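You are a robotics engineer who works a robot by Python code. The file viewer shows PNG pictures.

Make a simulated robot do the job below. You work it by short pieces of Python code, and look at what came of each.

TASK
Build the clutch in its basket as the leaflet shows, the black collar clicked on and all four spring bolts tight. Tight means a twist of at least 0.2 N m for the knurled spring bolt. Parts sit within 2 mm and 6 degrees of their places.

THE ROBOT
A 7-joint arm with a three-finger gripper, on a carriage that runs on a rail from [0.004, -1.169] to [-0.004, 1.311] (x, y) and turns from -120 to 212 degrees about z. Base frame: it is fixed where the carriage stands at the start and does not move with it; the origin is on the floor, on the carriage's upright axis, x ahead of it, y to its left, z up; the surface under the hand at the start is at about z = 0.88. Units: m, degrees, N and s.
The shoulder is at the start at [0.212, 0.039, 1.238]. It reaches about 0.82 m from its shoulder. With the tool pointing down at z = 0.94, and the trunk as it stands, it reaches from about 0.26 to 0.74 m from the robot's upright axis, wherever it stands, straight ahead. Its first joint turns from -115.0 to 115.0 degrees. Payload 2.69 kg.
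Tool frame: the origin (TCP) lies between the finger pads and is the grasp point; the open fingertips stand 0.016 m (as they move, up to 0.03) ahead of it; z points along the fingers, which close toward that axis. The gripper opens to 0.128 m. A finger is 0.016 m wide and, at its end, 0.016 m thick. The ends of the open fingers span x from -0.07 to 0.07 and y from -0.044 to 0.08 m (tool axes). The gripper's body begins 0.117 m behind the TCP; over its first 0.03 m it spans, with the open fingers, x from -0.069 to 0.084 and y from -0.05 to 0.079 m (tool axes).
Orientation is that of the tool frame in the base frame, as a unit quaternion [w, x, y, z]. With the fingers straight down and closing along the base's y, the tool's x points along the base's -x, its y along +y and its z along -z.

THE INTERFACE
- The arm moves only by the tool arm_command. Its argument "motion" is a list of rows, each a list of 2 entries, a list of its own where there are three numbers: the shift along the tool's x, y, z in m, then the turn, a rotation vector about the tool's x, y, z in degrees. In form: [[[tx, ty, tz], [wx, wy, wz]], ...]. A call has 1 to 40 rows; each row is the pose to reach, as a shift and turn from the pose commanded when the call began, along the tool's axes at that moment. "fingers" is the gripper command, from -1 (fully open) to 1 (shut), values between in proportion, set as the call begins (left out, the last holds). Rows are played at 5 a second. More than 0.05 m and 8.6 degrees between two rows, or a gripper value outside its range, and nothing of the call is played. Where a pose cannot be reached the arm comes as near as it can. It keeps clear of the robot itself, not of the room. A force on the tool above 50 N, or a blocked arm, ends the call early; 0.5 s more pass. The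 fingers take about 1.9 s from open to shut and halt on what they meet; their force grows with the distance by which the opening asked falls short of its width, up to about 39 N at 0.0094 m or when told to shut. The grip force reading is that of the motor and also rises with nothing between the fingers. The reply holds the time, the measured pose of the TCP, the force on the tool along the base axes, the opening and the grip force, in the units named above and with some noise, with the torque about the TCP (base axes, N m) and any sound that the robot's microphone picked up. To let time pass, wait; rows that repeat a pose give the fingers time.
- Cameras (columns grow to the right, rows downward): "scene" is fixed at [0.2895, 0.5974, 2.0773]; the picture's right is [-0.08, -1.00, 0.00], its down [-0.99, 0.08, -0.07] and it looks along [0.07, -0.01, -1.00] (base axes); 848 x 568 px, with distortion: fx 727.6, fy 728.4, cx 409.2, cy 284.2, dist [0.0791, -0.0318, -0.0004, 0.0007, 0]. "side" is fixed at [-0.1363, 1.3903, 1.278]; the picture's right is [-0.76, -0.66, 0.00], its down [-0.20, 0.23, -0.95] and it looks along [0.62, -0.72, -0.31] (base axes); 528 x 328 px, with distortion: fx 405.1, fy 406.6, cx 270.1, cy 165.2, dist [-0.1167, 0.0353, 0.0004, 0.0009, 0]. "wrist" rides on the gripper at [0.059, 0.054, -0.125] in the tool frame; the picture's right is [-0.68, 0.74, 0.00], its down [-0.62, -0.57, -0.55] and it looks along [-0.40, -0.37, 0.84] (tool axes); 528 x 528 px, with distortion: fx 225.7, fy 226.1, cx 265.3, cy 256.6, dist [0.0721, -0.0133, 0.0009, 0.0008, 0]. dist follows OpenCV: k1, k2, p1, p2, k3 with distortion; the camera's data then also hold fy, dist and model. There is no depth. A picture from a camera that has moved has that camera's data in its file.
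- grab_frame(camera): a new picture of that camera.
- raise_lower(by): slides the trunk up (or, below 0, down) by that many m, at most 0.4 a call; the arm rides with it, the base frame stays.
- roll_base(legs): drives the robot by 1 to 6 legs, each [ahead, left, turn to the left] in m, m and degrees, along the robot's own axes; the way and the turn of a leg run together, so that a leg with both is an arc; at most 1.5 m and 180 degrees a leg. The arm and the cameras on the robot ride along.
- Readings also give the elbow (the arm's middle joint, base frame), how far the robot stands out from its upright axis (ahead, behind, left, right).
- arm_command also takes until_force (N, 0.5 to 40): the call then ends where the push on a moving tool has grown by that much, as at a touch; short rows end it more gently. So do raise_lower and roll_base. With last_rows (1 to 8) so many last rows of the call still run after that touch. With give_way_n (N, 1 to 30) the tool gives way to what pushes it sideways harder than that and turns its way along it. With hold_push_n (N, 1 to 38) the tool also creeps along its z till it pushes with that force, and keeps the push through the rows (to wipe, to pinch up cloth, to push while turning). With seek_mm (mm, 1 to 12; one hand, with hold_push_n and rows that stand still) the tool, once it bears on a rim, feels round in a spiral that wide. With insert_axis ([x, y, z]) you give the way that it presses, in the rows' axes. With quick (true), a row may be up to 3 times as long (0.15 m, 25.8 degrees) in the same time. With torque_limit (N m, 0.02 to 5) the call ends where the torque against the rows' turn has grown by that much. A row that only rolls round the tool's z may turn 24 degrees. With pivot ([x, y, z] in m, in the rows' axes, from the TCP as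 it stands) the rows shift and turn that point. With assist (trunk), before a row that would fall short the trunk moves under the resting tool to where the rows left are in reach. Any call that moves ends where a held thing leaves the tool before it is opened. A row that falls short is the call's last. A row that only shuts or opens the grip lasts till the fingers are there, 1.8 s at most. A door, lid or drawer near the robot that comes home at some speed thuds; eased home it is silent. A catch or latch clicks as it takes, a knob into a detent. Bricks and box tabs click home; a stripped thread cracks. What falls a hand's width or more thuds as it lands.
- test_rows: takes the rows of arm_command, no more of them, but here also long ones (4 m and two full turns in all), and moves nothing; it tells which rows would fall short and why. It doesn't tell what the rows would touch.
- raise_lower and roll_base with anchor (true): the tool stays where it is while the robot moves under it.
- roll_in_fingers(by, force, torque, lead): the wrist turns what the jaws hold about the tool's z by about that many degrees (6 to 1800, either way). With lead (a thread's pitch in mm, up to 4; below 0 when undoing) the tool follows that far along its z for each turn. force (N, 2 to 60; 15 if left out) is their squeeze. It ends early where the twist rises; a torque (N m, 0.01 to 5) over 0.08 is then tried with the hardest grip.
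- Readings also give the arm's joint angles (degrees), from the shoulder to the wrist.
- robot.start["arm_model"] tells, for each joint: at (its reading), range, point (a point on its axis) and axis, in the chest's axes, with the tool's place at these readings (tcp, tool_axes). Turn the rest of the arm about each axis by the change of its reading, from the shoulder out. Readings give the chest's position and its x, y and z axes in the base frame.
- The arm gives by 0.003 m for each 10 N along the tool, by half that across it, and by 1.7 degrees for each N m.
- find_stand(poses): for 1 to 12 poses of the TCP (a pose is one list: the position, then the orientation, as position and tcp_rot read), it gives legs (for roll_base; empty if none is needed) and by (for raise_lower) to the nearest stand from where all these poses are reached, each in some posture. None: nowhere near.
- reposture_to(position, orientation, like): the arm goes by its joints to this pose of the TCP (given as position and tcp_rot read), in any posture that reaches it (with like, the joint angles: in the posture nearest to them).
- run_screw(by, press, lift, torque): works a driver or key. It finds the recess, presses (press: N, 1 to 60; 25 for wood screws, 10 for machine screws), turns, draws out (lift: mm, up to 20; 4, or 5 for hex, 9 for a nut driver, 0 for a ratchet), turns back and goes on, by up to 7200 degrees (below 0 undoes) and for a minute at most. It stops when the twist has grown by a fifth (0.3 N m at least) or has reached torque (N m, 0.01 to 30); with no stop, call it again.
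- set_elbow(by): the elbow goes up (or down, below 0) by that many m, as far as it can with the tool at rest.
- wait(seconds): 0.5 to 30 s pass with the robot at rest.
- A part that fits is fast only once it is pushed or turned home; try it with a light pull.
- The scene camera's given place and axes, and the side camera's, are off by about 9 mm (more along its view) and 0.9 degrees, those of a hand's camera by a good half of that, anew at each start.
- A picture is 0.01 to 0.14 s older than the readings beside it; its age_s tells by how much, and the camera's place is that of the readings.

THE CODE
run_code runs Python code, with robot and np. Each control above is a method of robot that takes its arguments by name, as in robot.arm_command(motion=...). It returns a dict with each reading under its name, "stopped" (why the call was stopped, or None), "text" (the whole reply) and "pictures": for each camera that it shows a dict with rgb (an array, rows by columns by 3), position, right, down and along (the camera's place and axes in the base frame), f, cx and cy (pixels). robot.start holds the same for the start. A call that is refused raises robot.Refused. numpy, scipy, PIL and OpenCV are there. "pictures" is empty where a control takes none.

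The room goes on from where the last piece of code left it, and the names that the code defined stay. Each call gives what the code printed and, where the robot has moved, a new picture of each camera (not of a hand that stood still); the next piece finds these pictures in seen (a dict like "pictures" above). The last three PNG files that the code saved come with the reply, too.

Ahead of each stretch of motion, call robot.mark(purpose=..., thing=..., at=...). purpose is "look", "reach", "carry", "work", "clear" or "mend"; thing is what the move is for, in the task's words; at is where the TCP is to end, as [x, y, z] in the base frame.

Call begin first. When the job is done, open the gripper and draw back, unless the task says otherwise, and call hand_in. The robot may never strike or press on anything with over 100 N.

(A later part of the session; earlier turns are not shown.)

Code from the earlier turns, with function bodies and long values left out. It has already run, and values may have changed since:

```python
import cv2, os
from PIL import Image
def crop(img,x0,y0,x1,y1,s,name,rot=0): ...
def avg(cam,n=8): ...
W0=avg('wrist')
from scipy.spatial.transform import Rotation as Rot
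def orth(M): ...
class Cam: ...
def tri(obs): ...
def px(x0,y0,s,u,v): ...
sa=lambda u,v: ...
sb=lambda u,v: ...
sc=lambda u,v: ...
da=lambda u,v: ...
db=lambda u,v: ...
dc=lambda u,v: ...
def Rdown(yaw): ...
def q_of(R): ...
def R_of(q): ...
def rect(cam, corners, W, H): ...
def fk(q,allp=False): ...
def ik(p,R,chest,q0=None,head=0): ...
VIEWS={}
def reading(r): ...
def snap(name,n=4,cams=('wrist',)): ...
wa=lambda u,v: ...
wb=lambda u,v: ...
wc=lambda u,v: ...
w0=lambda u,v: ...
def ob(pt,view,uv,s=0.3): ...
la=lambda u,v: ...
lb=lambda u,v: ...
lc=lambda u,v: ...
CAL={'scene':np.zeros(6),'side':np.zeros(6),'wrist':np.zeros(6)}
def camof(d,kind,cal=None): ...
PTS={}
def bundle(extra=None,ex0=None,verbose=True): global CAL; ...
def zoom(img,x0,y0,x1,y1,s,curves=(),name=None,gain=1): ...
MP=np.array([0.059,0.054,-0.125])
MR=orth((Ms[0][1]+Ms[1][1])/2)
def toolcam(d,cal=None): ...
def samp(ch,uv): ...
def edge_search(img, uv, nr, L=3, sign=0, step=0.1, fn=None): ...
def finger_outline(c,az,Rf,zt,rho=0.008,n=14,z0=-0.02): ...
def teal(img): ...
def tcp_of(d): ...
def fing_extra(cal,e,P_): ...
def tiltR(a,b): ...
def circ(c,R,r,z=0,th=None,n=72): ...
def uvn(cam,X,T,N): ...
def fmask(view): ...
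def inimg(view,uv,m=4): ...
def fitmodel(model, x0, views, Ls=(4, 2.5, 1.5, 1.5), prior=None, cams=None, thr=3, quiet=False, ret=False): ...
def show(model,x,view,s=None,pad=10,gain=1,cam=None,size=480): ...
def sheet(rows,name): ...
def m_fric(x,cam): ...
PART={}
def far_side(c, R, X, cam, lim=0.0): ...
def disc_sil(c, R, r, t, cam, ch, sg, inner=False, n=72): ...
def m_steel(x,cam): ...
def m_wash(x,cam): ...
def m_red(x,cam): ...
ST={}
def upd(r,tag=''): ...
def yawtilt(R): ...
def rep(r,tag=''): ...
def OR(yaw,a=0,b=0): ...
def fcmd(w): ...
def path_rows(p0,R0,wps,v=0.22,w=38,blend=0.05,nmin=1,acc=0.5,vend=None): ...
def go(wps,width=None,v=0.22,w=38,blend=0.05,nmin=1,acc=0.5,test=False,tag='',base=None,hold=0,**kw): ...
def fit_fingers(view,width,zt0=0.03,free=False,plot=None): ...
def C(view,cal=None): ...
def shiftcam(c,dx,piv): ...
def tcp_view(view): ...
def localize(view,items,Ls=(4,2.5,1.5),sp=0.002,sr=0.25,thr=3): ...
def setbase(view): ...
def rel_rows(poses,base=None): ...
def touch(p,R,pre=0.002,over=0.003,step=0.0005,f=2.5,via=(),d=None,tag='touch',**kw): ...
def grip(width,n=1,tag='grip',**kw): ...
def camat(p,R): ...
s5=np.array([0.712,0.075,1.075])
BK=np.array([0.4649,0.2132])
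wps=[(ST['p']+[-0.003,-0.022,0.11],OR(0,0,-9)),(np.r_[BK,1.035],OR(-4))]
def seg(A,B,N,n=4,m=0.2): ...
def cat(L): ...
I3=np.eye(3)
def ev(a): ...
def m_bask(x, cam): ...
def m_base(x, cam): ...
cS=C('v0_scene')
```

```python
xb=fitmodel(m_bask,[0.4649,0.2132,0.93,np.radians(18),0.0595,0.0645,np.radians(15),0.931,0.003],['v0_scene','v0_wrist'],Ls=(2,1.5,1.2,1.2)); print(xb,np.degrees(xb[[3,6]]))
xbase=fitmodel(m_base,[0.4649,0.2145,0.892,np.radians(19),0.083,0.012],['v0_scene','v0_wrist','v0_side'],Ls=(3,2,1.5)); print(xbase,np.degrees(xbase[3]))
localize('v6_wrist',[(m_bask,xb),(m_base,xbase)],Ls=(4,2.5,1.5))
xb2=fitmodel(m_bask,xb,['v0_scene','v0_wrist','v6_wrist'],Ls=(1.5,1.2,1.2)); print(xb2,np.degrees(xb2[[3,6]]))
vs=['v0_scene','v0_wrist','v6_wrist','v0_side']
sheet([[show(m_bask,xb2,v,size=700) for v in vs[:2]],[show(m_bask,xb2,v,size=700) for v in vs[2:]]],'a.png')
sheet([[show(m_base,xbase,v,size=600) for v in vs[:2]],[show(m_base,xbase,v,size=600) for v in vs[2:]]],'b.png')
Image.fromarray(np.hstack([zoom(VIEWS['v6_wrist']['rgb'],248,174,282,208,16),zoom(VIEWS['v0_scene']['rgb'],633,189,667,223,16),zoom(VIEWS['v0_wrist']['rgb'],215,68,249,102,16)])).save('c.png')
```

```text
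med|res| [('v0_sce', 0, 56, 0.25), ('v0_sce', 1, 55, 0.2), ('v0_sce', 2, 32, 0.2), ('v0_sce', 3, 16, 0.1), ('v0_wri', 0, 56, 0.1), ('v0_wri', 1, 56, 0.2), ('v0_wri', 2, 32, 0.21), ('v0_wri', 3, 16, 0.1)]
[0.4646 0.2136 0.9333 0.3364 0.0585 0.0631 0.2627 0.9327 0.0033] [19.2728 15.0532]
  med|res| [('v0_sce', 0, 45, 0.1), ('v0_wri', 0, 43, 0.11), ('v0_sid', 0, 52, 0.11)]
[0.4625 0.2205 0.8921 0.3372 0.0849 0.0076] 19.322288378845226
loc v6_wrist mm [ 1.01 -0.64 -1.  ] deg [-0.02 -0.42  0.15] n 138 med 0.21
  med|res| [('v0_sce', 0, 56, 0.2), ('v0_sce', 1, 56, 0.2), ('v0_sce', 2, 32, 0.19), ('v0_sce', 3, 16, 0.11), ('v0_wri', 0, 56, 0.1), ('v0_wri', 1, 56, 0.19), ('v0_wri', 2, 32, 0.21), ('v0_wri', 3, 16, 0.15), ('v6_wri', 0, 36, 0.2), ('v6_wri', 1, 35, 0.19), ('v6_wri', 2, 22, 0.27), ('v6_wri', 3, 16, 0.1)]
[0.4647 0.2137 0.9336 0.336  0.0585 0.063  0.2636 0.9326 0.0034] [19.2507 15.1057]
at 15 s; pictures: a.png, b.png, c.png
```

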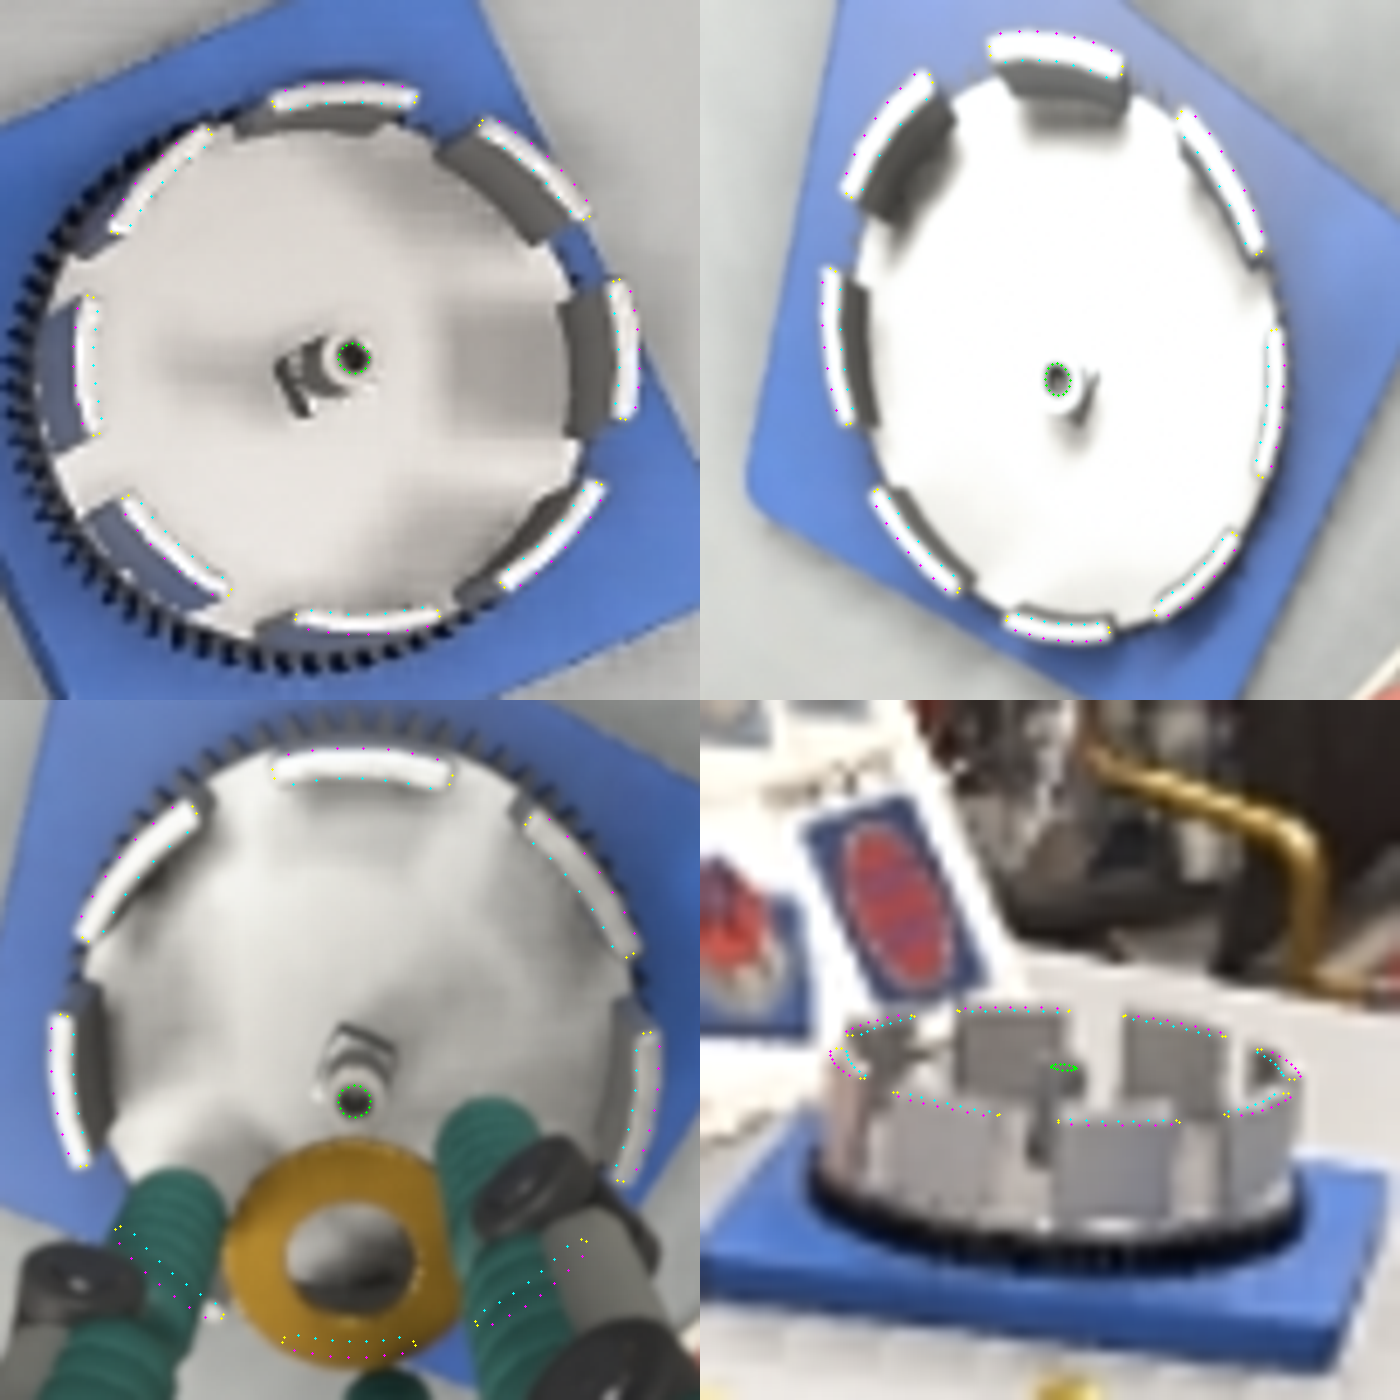

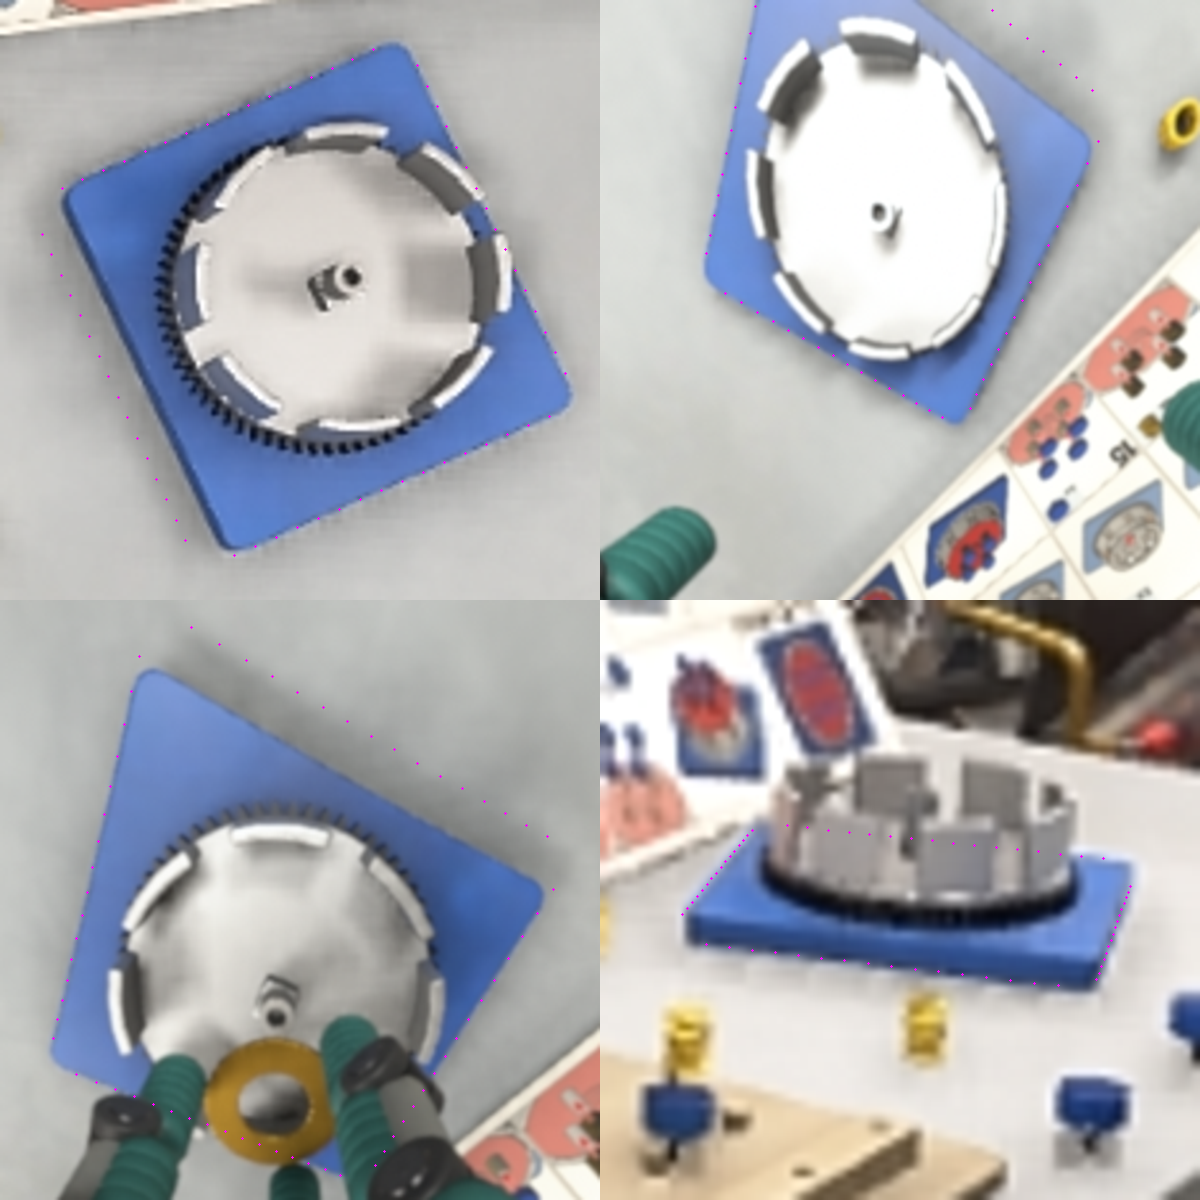

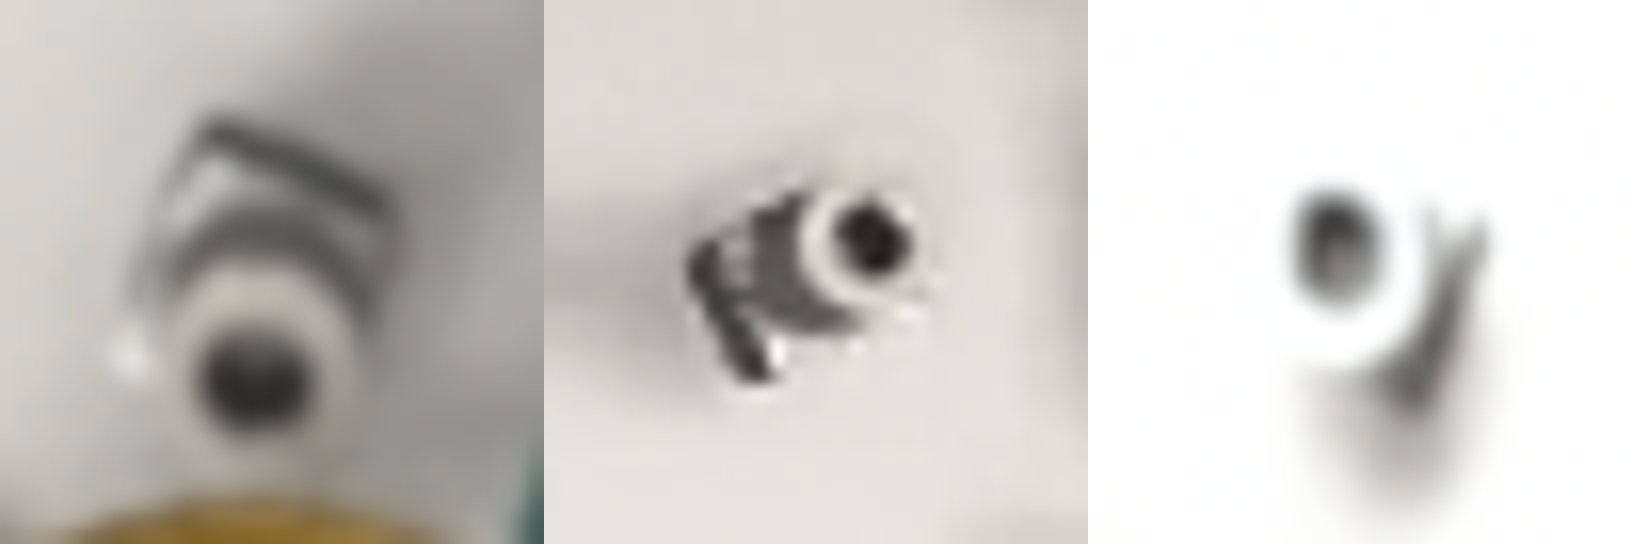

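```python
xbase=fitmodel(m_base,[0.4647,0.2137,0.893,np.radians(19.3),0.078,0.012],['v0_scene','v0_wrist','v0_side'],Ls=(2,1.5,1.5)); print(xbase,np.degrees(xbase[3]))
localize('v6_wrist',[(m_bask,xb),(m_base,xbase)],Ls=(4,2.5,1.5))
xb=fitmodel(m_bask,xb,['v0_scene','v0_wrist','v6_wrist'],Ls=(1.5,1.2,1.2),quiet=True); print(xb,np.degrees(xb[[3,6]]))
def m_floor(x,cam):
    th=np.concatenate([xb[3]+np.radians(22.5+45*k)+np.linspace(-.6,.6,5)*xb[6] for k in range(8)]); a=circ([xb[0],xb[1],x[0]],I3,xb[4],th=th)
    V=cam.p-a[0]; V/=np.linalg.norm(V,axis=1,keepdims=True); return [a+('lum',-1,(a[2]*V).sum(1)<-0.15)]
print('floor',fitmodel(m_floor,[0.905],['v0_scene','v0_wrist','v6_wrist'],Ls=(2.5,1.5)))
def sq(c,yaw,h,n=12): return np.concatenate([seg(c+h*ev(yaw+k*np.pi/2)-h*ev(yaw+(k+1)*np.pi/2),c+h*ev(yaw+k*np.pi/2)+h*ev(yaw+(k+1)*np.pi/2),ev(0),n=n,m=0)[0] for k in range(4)])
ims=[]
for v,(x0,y0) in(('v6_wrist',(248,174)),('v0_scene',(633,189)),('v0_wrist',(215,68))):
    c=C(v); ims.append(zoom(VIEWS[v]['rgb'],x0,y0,x0+34,y0+34,16,[c.proj(sq(np.r_[xb[:2],0.905],xb[3],0.007)),c.proj(sq(np.r_[xb[:2],0.914],xb[3],0.007)),c.proj(circ(np.r_[xb[:2],0.9326],I3,0.0065,n=30)[0])]))
Image.fromarray(np.hstack(ims)).save('a.png')
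p,R=tcp_view('v6_wrist'); x0=np.r_[p+R[:,2]*0.029,0,0,PART['washer'][5:]]
x=fitmodel(m_wash,x0,['v6_wrist'],Ls=(3,2,1.5),prior=lambda x:np.r_[(x[5:]-PART['washer'][5:])/1e-5]); print('washer in tool',R.T@(x[:3]-p),np.degrees(x[3:5]),'tcp',p,yawtilt(R))
x=fitmodel(m_wash,x0,['v6_wrist'],Ls=(3,2,1.5),prior=lambda x:np.r_[(x[7]-0.0022)/1e-5,(R.T@(x[:3]-p))[:2]/1e-4]); print('washer in tool',R.T@(x[:3]-p),np.degrees(x[3:5]),x[5:])
fit_fingers('v6_wrist',0.0396)
```

```text
med|res| [('v0_sce', 0, 46, 0.11), ('v0_wri', 0, 38, 0.06), ('v0_sid', 0, 41, 0.28)]
[0.4591 0.2118 0.8901 0.3364 0.0783 0.0097] 19.276896713663238
loc v6_wrist mm [-0.07 -1.07 -1.35] deg [ 0.21 -1.01  0.12] n 148 med 0.19
[0.4647 0.2137 0.9334 0.3349 0.0585 0.063  0.2635 0.9324 0.0034] [19.1903 15.0995]
  med|res| [('v0_sce', 0, 18, 0.11), ('v0_wri', 0, 20, 0.3), ('v6_wri', 0, 16, 0.72)]
floor [0.9041]
  med|res| [('v6_wri', 0, 27, 0.15), ('v6_wri', 1, 32, 0.16)]
washer in tool [-0.001  -0.001   0.0325] [-1.4494 -0.2021] tcp [0.4638 0.2133 1.0366] [-3.8421 -0.642  -0.1951]
  med|res| [('v6_wri', 0, 27, 0.1), ('v6_wri', 1, 32, 0.15)]
washer in tool [ 0.     -0.      0.0297] [-0.9112 -0.3298] [0.0191 0.0104 0.0022]
fingers: tip z 0.0295 width 0.0384 off [-0. -0.] med 0.2803041592195598
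at 15 s; pictures: a.png
```

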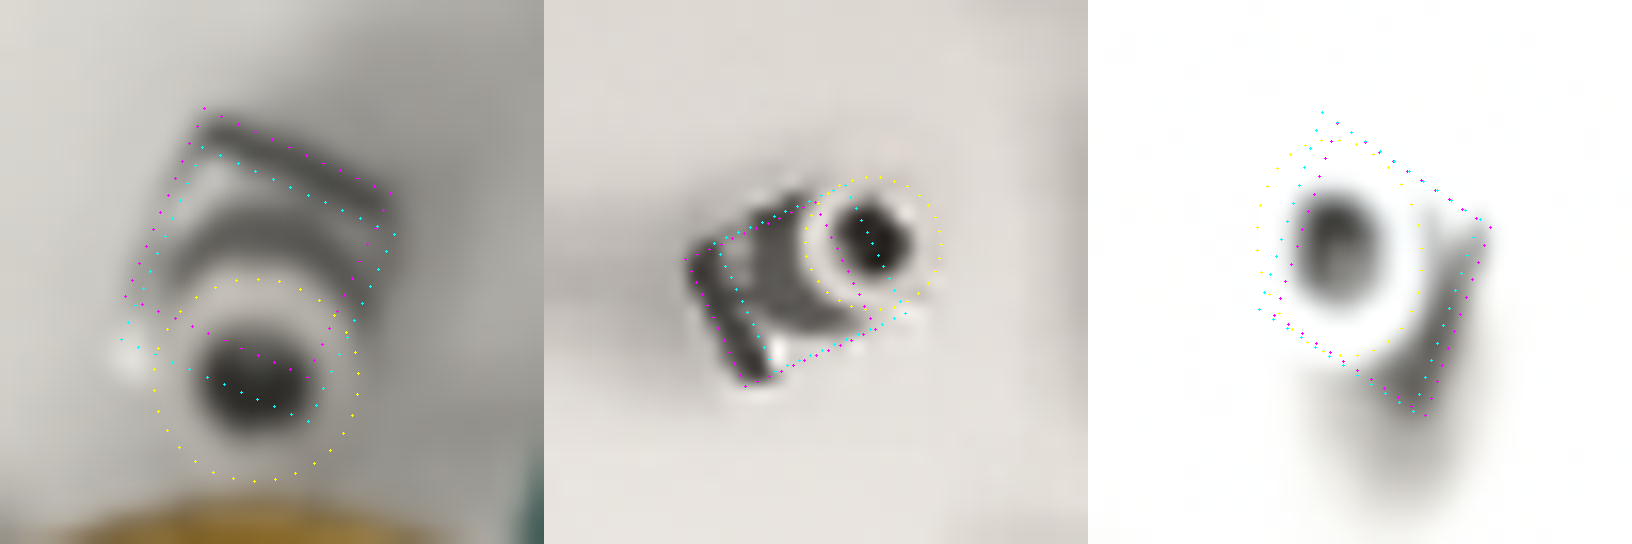

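```python
def m_base(x,cam):
    L=[]
    for k in range(4):
        a=x[3]+k*np.pi/2; n_=ev(a); t=ev(a+np.pi/2); h,h2=(x[4],x[6]) if k%2==0 else (x[6],x[4]); m=x[:3]+n_*h
        if (cam.p-m)@n_>0: m=m-[0,0,x[5]]
        L.append(seg(m-t*h2,m+t*h2,n_,n=16,m=0.08))
    return [cat(L)+('br',-1)]
xbase=fitmodel(m_base,[0.4647,0.2137,0.892,np.radians(19.3),0.0845,0.012,0.078],['v0_scene','v0_wrist','v0_side'],Ls=(2,1.5,1.5)); print(xbase,np.degrees(xbase[3]))
for it in range(2):
    localize('v6_wrist',[(m_bask,xb),(m_base,xbase)],Ls=(4,2.5,1.5))
    xb=fitmodel(m_bask,xb,['v0_scene','v0_wrist','v6_wrist'],Ls=(1.5,1.2,1.2),quiet=True); print(xb,np.degrees(xb[[3,6]]))
    xbase=fitmodel(m_base,xbase,['v0_scene','v0_wrist','v0_side','v6_wrist'],Ls=(1.5,1.5)); print(xbase,np.degrees(xbase[3]))
p,R=tcp_view('v6_wrist'); print(p,yawtilt(R))
vs=['v0_scene','v0_wrist','v6_wrist','v0_side']
sheet([[show(m_base,xbase,v,size=400) for v in vs]],'b.png')
```

```text
med|res| [('v0_sce', 0, 61, 0.1), ('v0_wri', 0, 53, 0.1), ('v0_sid', 0, 52, 0.2)]
[0.4649 0.2139 0.8922 0.336  0.0849 0.0121 0.078 ] 19.250710137541553
loc v6_wrist mm [ 0.95 -0.54 -1.03] deg [-0.07 -0.46  0.06] n 155 med 0.2
[0.4647 0.2137 0.9336 0.3353 0.0585 0.063  0.2634 0.9326 0.0034] [19.2115 15.0928]
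  med|res| [('v0_sce', 0, 61, 0.1), ('v0_wri', 0, 53, 0.1), ('v0_sid', 0, 52, 0.19), ('v6_wri', 0, 45, 0.1)]
[0.4649 0.2139 0.8916 0.336  0.085  0.0116 0.078 ] 19.251022289992953
loc v6_wrist mm [ 1.02 -0.66 -1.13] deg [-0.02 -0.43  0.06] n 155 med 0.19
[0.4647 0.2137 0.9336 0.3353 0.0585 0.063  0.2634 0.9326 0.0034] [19.2116 15.094 ]
  med|res| [('v0_sce', 0, 61, 0.1), ('v0_wri', 0, 53, 0.1), ('v0_sid', 0, 52, 0.18), ('v6_wri', 0, 45, 0.1)]
[0.4649 0.2139 0.8916 0.336  0.085  0.0115 0.078 ] 19.25331283536141
[0.4649 0.2138 1.0368] [-3.9038 -0.066   0.0349]
at 15 s; pictures: b.png
```

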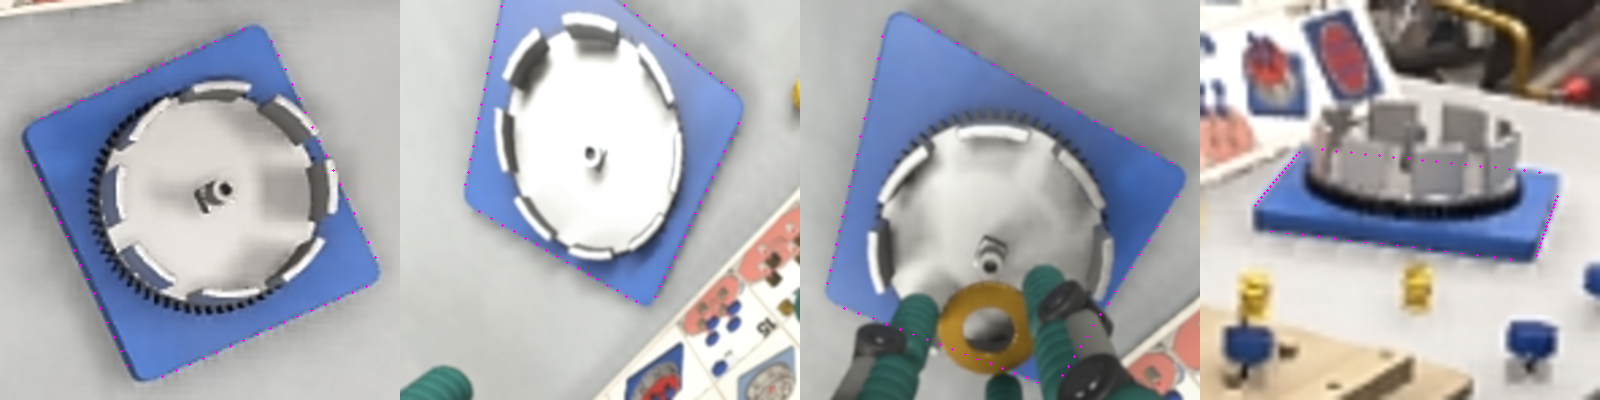

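```python
BK=np.array([0.4647,0.2137]); BYAW=19.23
setbase('v6_wrist')
r=go([(np.r_[BK,0.950],OR(-4))],v=0.12,acc=0.25)
v=snap('v7',8,('wrist',))
STAT=[(m_bask,xb),(m_base,xbase)]
localize('v7_wrist',STAT); p,R=tcp_view('v7_wrist'); print(p,yawtilt(R))
x0=np.r_[p+R[:,2]*0.031,0,0,PART['washer'][5:]]
x=fitmodel(m_wash,x0,['v7_wrist'],Ls=(3,2,1.5),prior=lambda x:np.r_[(x[5:]-PART['washer'][5:])/1e-5]); print('washer',x[:3],'in tool',R.T@(x[:3]-p),np.degrees(x[3:5]))
c=C('v7_wrist')
zoom(VIEWS['v7_wrist']['rgb'],225,195,305,275,14,[c.proj(sq(np.r_[xb[:2],0.905],xb[3],0.007)),c.proj(sq(np.r_[xb[:2],0.914],xb[3],0.007)),c.proj(circ(np.r_[xb[:2],0.9326],I3,0.0068,n=30)[0])],name='a.png');
```

```text
t 16.6 pos [0.4646 0.2143 0.9512] cam-tcp [0.4643 0.2139 0.951 ] yaw/tilt [-3.97  0.32  0.19] F [-0.4, 0.1, 0.7] M [0.01, 0.02, 0.02] w 0.0396 ff 14.6 stop: None
    ["joints allow a turn about the tool's z of: [240.0, -120.0]"]
    err mm [-0.4  0.2  1. ] deg [-0.19  0.32  0.03] q [38.2, 9.4, 54.6, 88.2, -12.0, 43.4, -54.4]
loc v7_wrist mm [ 0.67 -1.09 -1.81] deg [ 0.   -0.17  0.1 ] n 164 med 0.27
[0.465  0.2128 0.9492] [-3.8736  0.145   0.1867]
  med|res| [('v7_wri', 0, 26, 0.11), ('v7_wri', 1, 27, 0.22)]
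washer [0.4656 0.212  0.9174] in tool [-0.0008 -0.0007  0.0318] [1.7124 2.2013]
at 17 s; pictures: scene, wrist, side, a.png
```

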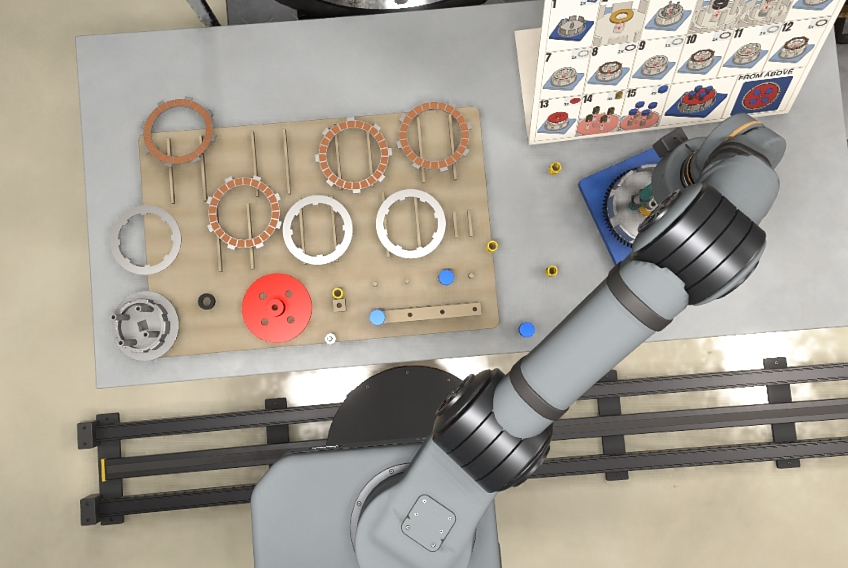

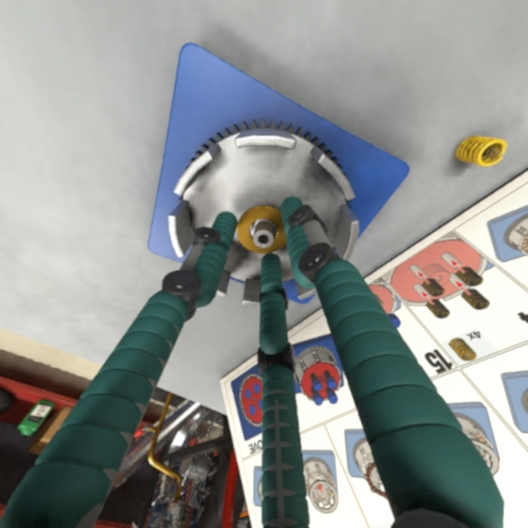

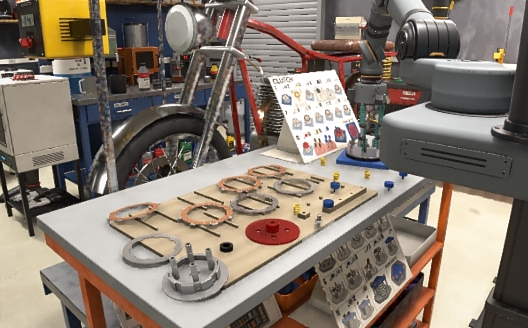

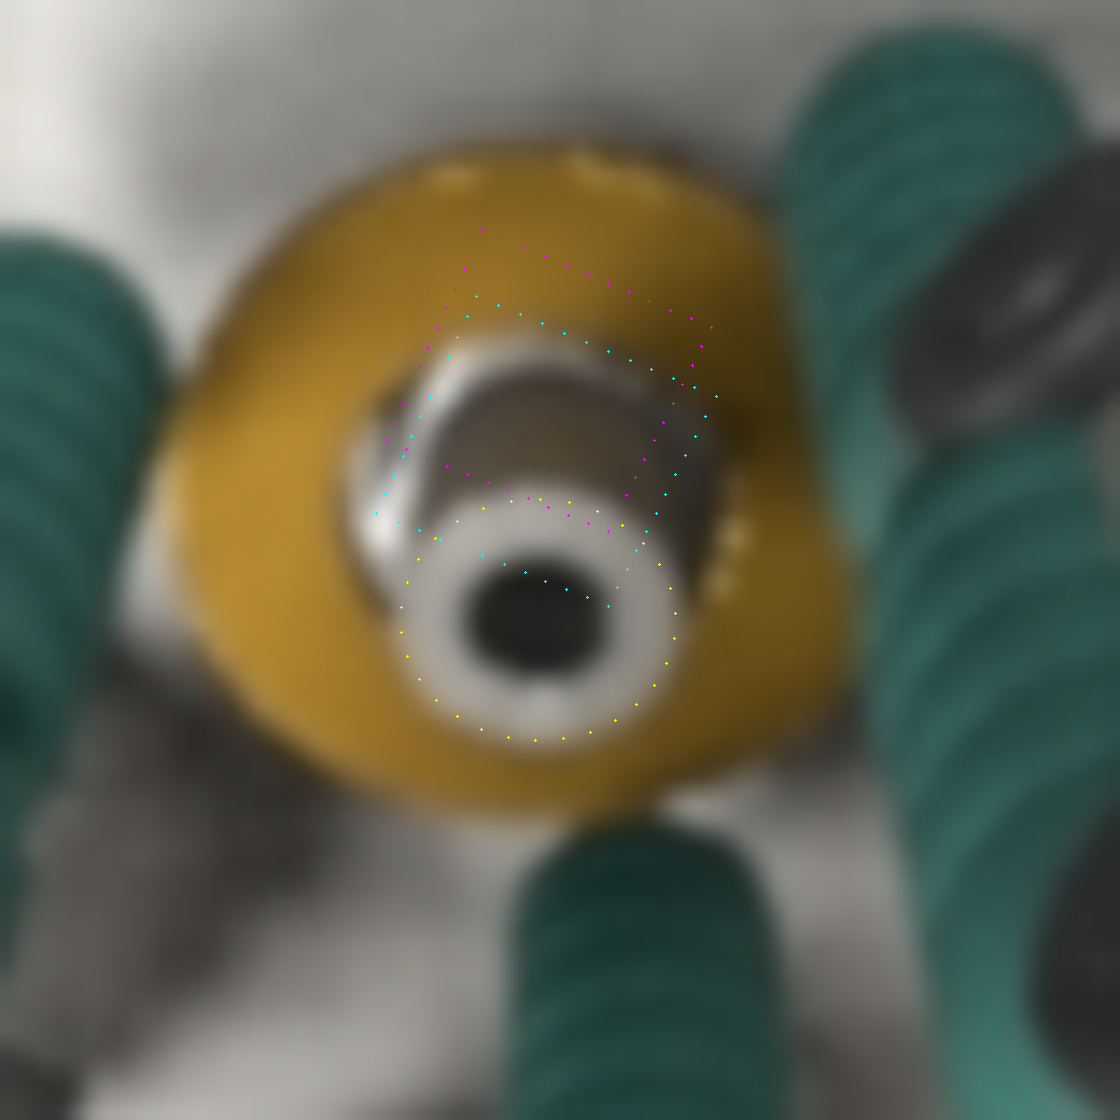

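```python
TO=np.array([0.0008,0.0007,-0.002])
def tcp_of(d):
    c=Cam(d); R=c.R@MR.T; return c.p-R@(MP+TO),R
def toolcam(d,cal=None):
    x=(CAL if cal is None else cal)['wrist']; return Cam(d,MP+TO+MR@x[:3],MR@Rot.from_rotvec(x[3:]).as_matrix())
localize('v7_wrist',STAT); setbase('v7_wrist'); print(ST['p'])
R=ST['R']; p=ST['p'].copy()
rows=rel_rows([(np.r_[BK,p[2]],R)]+[(np.r_[BK,z],R) for z in np.r_[np.arange(p[2]-0.001,0.942,-0.001),np.arange(0.941,0.9365,-0.0015),np.arange(0.9362,0.932,-0.0006)]])
r=robot.arm_command(motion=rows,until_force=3.5); upd(r); rep(r); print(len(rows))
v=snap('v8',6,('wrist',)); localize('v8_wrist',STAT); p,R=tcp_view('v8_wrist'); print(p,yawtilt(R))
c=C('v8_wrist')
zoom(VIEWS['v8_wrist']['rgb'],225,195,305,275,14,[c.proj(sq(np.r_[xb[:2],0.905],xb[3],0.007)),c.proj(sq(np.r_[xb[:2],0.914],xb[3],0.007)),c.proj(circ(np.r_[xb[:2],0.9326],I3,0.0068,n=30)[0])],name='a.png');
```

```text
loc v7_wrist mm [ 0.68 -1.09 -1.8 ] deg [ 0.   -0.17  0.1 ] n 164 med 0.27
[0.4657 0.2121 0.9472]
 t 19.4 pos [0.4644 0.2158 0.9402] cam-tcp [0.4643 0.2153 0.9385] yaw/tilt [-3.91  0.33  0.17] F [-0.2, -0.3, -0.5] M [0.01, -0.02, 0.0] w 0.0396 ff 14.9 stop: stopped in row 12: the force on the tool changed by as much as was asked; the commanded pose now lies on the row's line, as far along as the tool got
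    ["joints allow a turn about the tool's z of: [240.0, -120.0]", "stopped in row 12: the force on the tool changed by as much as was asked; the commanded pose now lies on the row's line, as far along as the tool got"]
16
loc v8_wrist mm [ 0.55 -1.18 -1.91] deg [-0.02 -0.12  0.06] n 163 med 0.27
[0.4649 0.2141 0.9365] [-3.8535  0.204   0.1869]
at 19 s; pictures: scene, wrist, side, a.png
```

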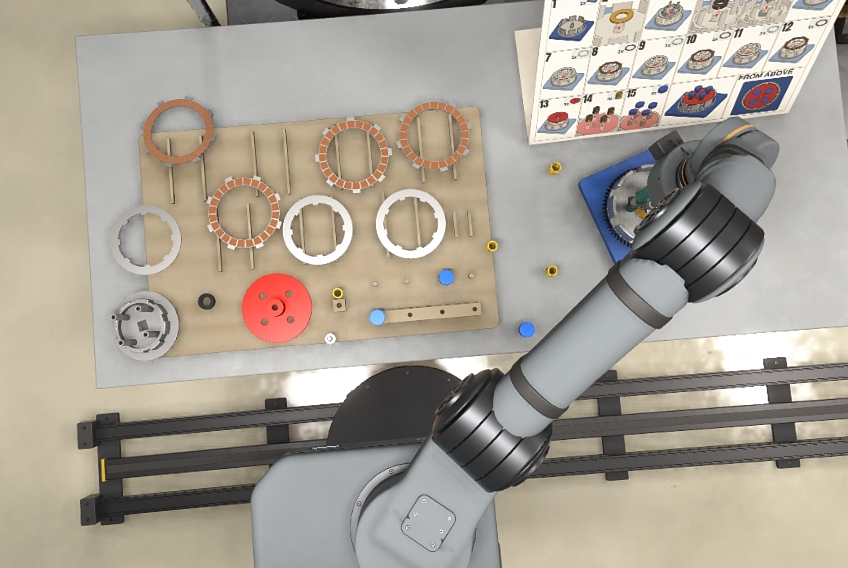

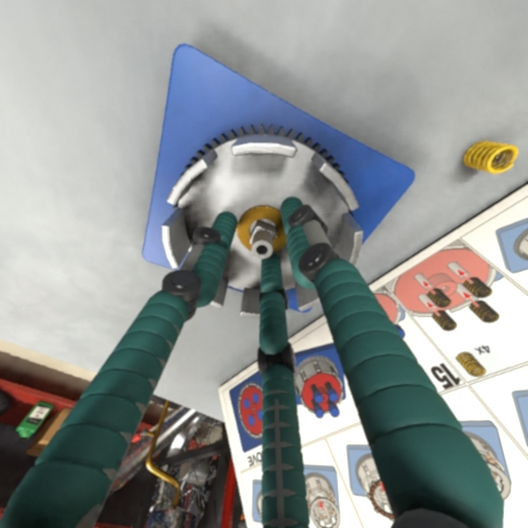

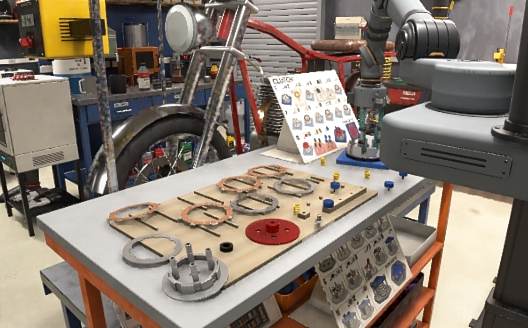

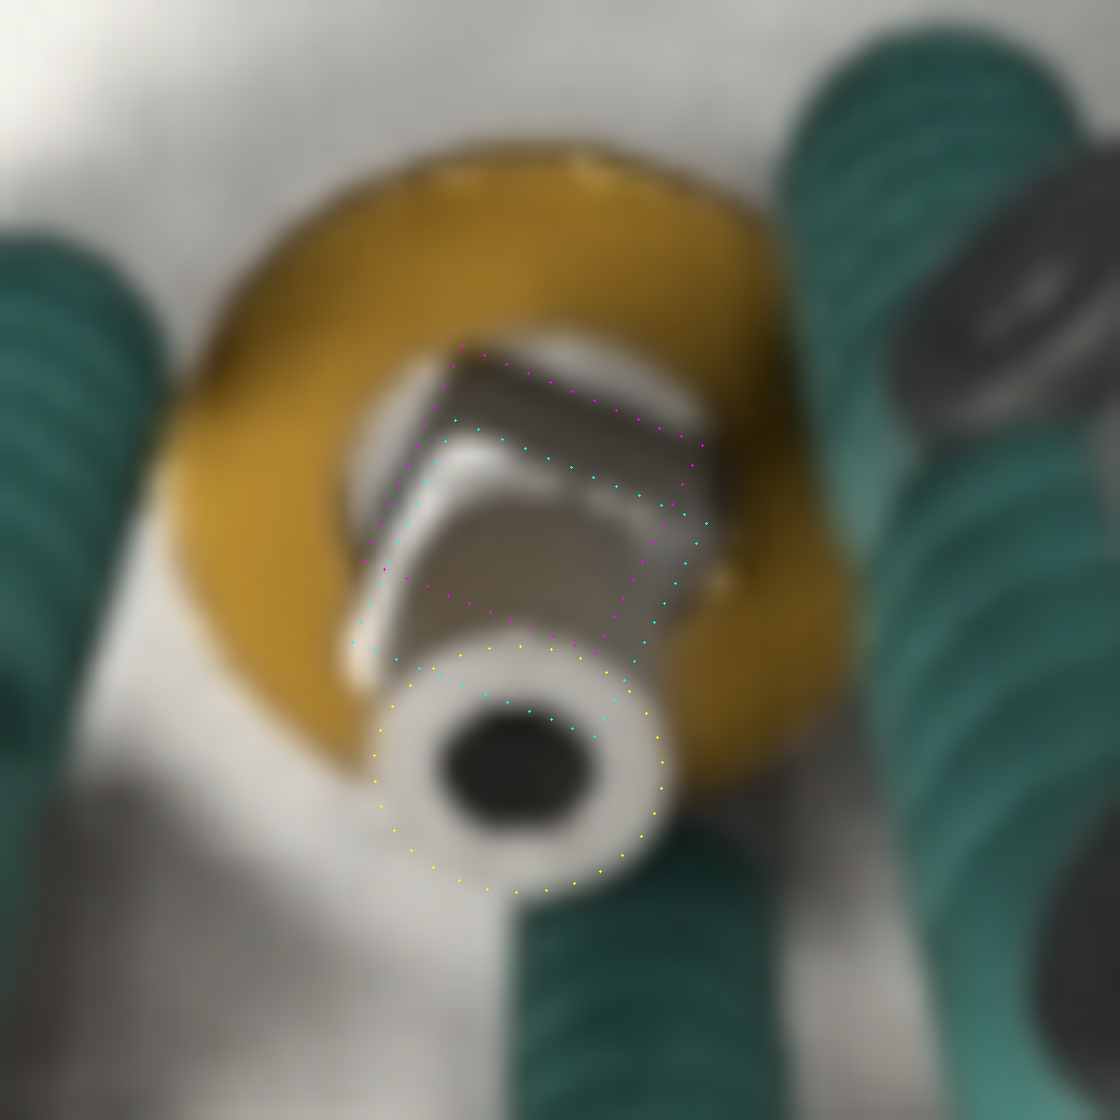

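```python
PP=np.array([PTS['post%d'%i] for i in(1,2,3,4)]); pc=PP.mean(0); nn=np.linalg.svd(PP-pc)[2][2]; nn*=np.sign(nn[2]); print(pc,nn,np.linalg.norm(PP-pc,axis=1),np.degrees(np.arctan2(*(PP-pc)[:,1::-1].T)))
def m_flange(x,cam):
    R=tiltR(x[3],x[4]); return [circ(x[:3],R,x[5])+('rgb',0)]
xh=fitmodel(m_flange,np.r_[pc-nn*0.047,nn[0],nn[1],0.056],['v0_scene','v0_side'],Ls=(2.5,1.5,1.2)); print(xh,np.degrees(xh[3:5]),(pc-xh[:3])@nn,(pc-xh[:3])-nn*((pc-xh[:3])@nn))
def unwarp(view,c,R,half=0.07,n=700,cam=None):
    cam=cam or C(view); g=np.linspace(half,-half,n); Y,X=np.meshgrid(g,g)  # rows: +x up, columns: +y left
    Pw=np.asarray(c)+np.stack([X,Y,0*X],-1)@R.T; uv=cam.proj(Pw).astype(np.float32)
    return cv2.remap(VIEWS[view]['rgb'],uv[...,0],uv[...,1],cv2.INTER_CUBIC)
Rh=tiltR(xh[3],xh[4])
cur=lambda c:[c.proj(circ(xh[:3],Rh,xh[5],n=90)[0]),c.proj(circ(xh[:3],Rh,0.0425,0,n=90)[0]),c.proj(circ(xh[:3],Rh,0.0425,0.02,n=90)[0]),c.proj(circ(xh[:3],Rh,0.036,0.02,n=90)[0])]
zoom(VIEWS['v0_scene']['rgb'],105,285,185,365,14,cur(C('v0_scene')),name='a.png'); zoom(VIEWS['v0_side']['rgb'],155,235,235,310,14,cur(C('v0_side')),name='b.png');
```

```text
[0.3426 1.0372 0.9341] [-0.0009  0.1366  0.9906] [0.0293 0.0293 0.0293 0.0295] [ -31.0931   57.8989  148.663  -122.2093]
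  med|res| [('v0_sce', 0, 71, 0.2), ('v0_sid', 0, 71, 0.17)]
[ 0.3427  1.0303  0.8875 -0.026   0.1442  0.0557] [-1.4922  8.2617] 0.0471341261187583 [ 0.      0.0005 -0.0001]
at 19 s; pictures: a.png, b.png
```

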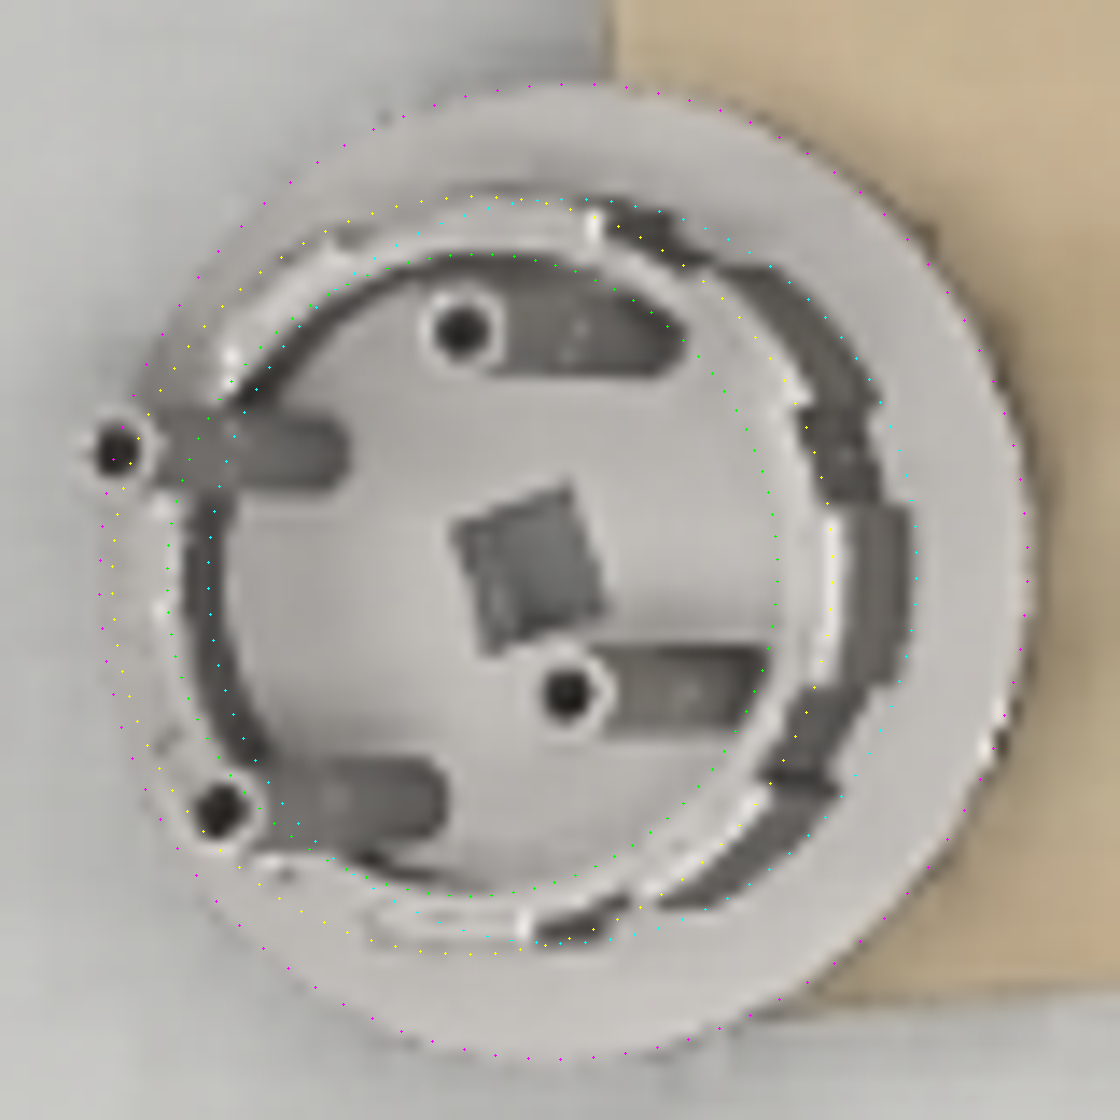

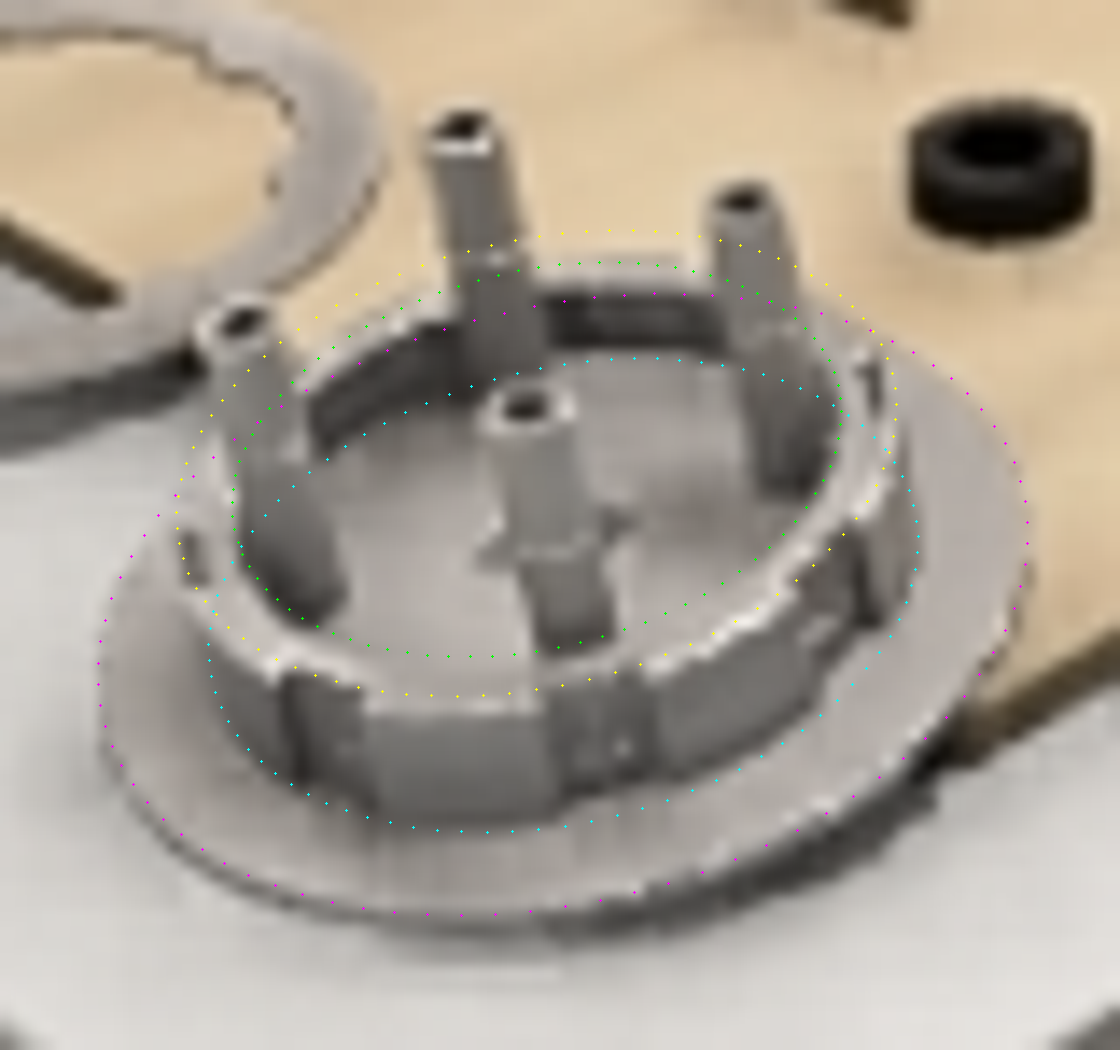

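```python
def go(wps,width=None,v=0.22,w=38,blend=0.05,nmin=1,acc=0.5,test=False,tag='',base=None,hold=0,lead=0,**kw):
    p0,R0=base if base is not None else (ST['p'],ST['R'])
    rows=path_rows(p0,R0,wps,v,w,blend,nmin,acc); rows=[[[0,0,0],[0,0,0]]]*lead+rows+[rows[-1]]*hold
    t=robot.test_rows(motion=rows)
    if test or 'every row is in reach' not in t['text']:
        print('NOT MOVED',len(rows),t['text']); 
        if not test: raise RuntimeError('reach')
        return t
    if width is not None: kw['fingers']=fcmd(width)
    r=robot.arm_command(motion=rows,**kw); upd(r,tag); rep(r,tag); ST['goal']=wps[-1]
    print('    err mm',np.round((ST['p']-wps[-1][0])*1000,1),'deg',np.round(np.degrees(Rot.from_matrix(ST['R']@wps[-1][1].T).as_rotvec()),2),'q',r['joint angles'],'rows',len(rows))
    return r
def rep(r,tag=''):
    print(tag,'t',r['time'],'pos',np.array(r['position']),'cam-tcp',ST['p'],'yaw/tilt',np.round(yawtilt(ST['R']),2),'F',r['contact_force'],'M',r['moment'],'w',r['width'],'ff',r['finger_force'],'stop:',(r['stopped'] or '')[:60])
    std=('time','position','tcp_rot','contact_force','moment','width','finger_force','joint angles','elbow','trunk travel','robot x','stands out','chest','stopped in row')
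    ex=[l for l in r['text'].split('\n') if not l.startswith(std) or (l.startswith('stopped') and 'as was asked' not in l)]
    if ex: print('   ',ex)
setbase('v8_wrist')
Rg=OR(5,0,7.9); ptop=PTS['post1']; hov=ptop-Rg[:,2]*(0.03+0.035)
robot.mark(purpose='reach',thing='clutch hub',at=hov.tolist())
wps=[(np.r_[BK,1.04],OR(-4)),([0.45,0.62,1.05],OR(0)),(hov+[0,0,0.04],OR(4,0,6)),(hov,Rg)]
r=go(wps,width=0.048,lead=1,blend=[0.06,0.2,0.04])
v=snap('v9',8,('wrist','side','scene'))
zoom(VIEWS['v9_wrist']['rgb'],170,90,370,290,6,name='a.png'); zoom(VIEWS['v9_scene']['rgb'],600,155,700,255,8,name='b.png');
```

```text
t 25.1 pos [0.3705 1.0334 1.005 ] cam-tcp [0.3705 1.032  1.0032] yaw/tilt [4.79 0.47 7.79] F [0.3, 0.6, 0.5] M [0.02, 0.0, 0.01] w 0.0476 ff 0.1 stop: 
    ["joints allow a turn about the tool's z of: [140.0, -220.0]"]
    err mm [2.8 0.9 2.6] deg [ 0.11  0.43 -0.24] q [-50.5, -5.8, 42.9, 99.3, -19.2, 52.3, 41.8] rows 25
at 25 s; pictures: scene, wrist, side, a.png, b.png
```

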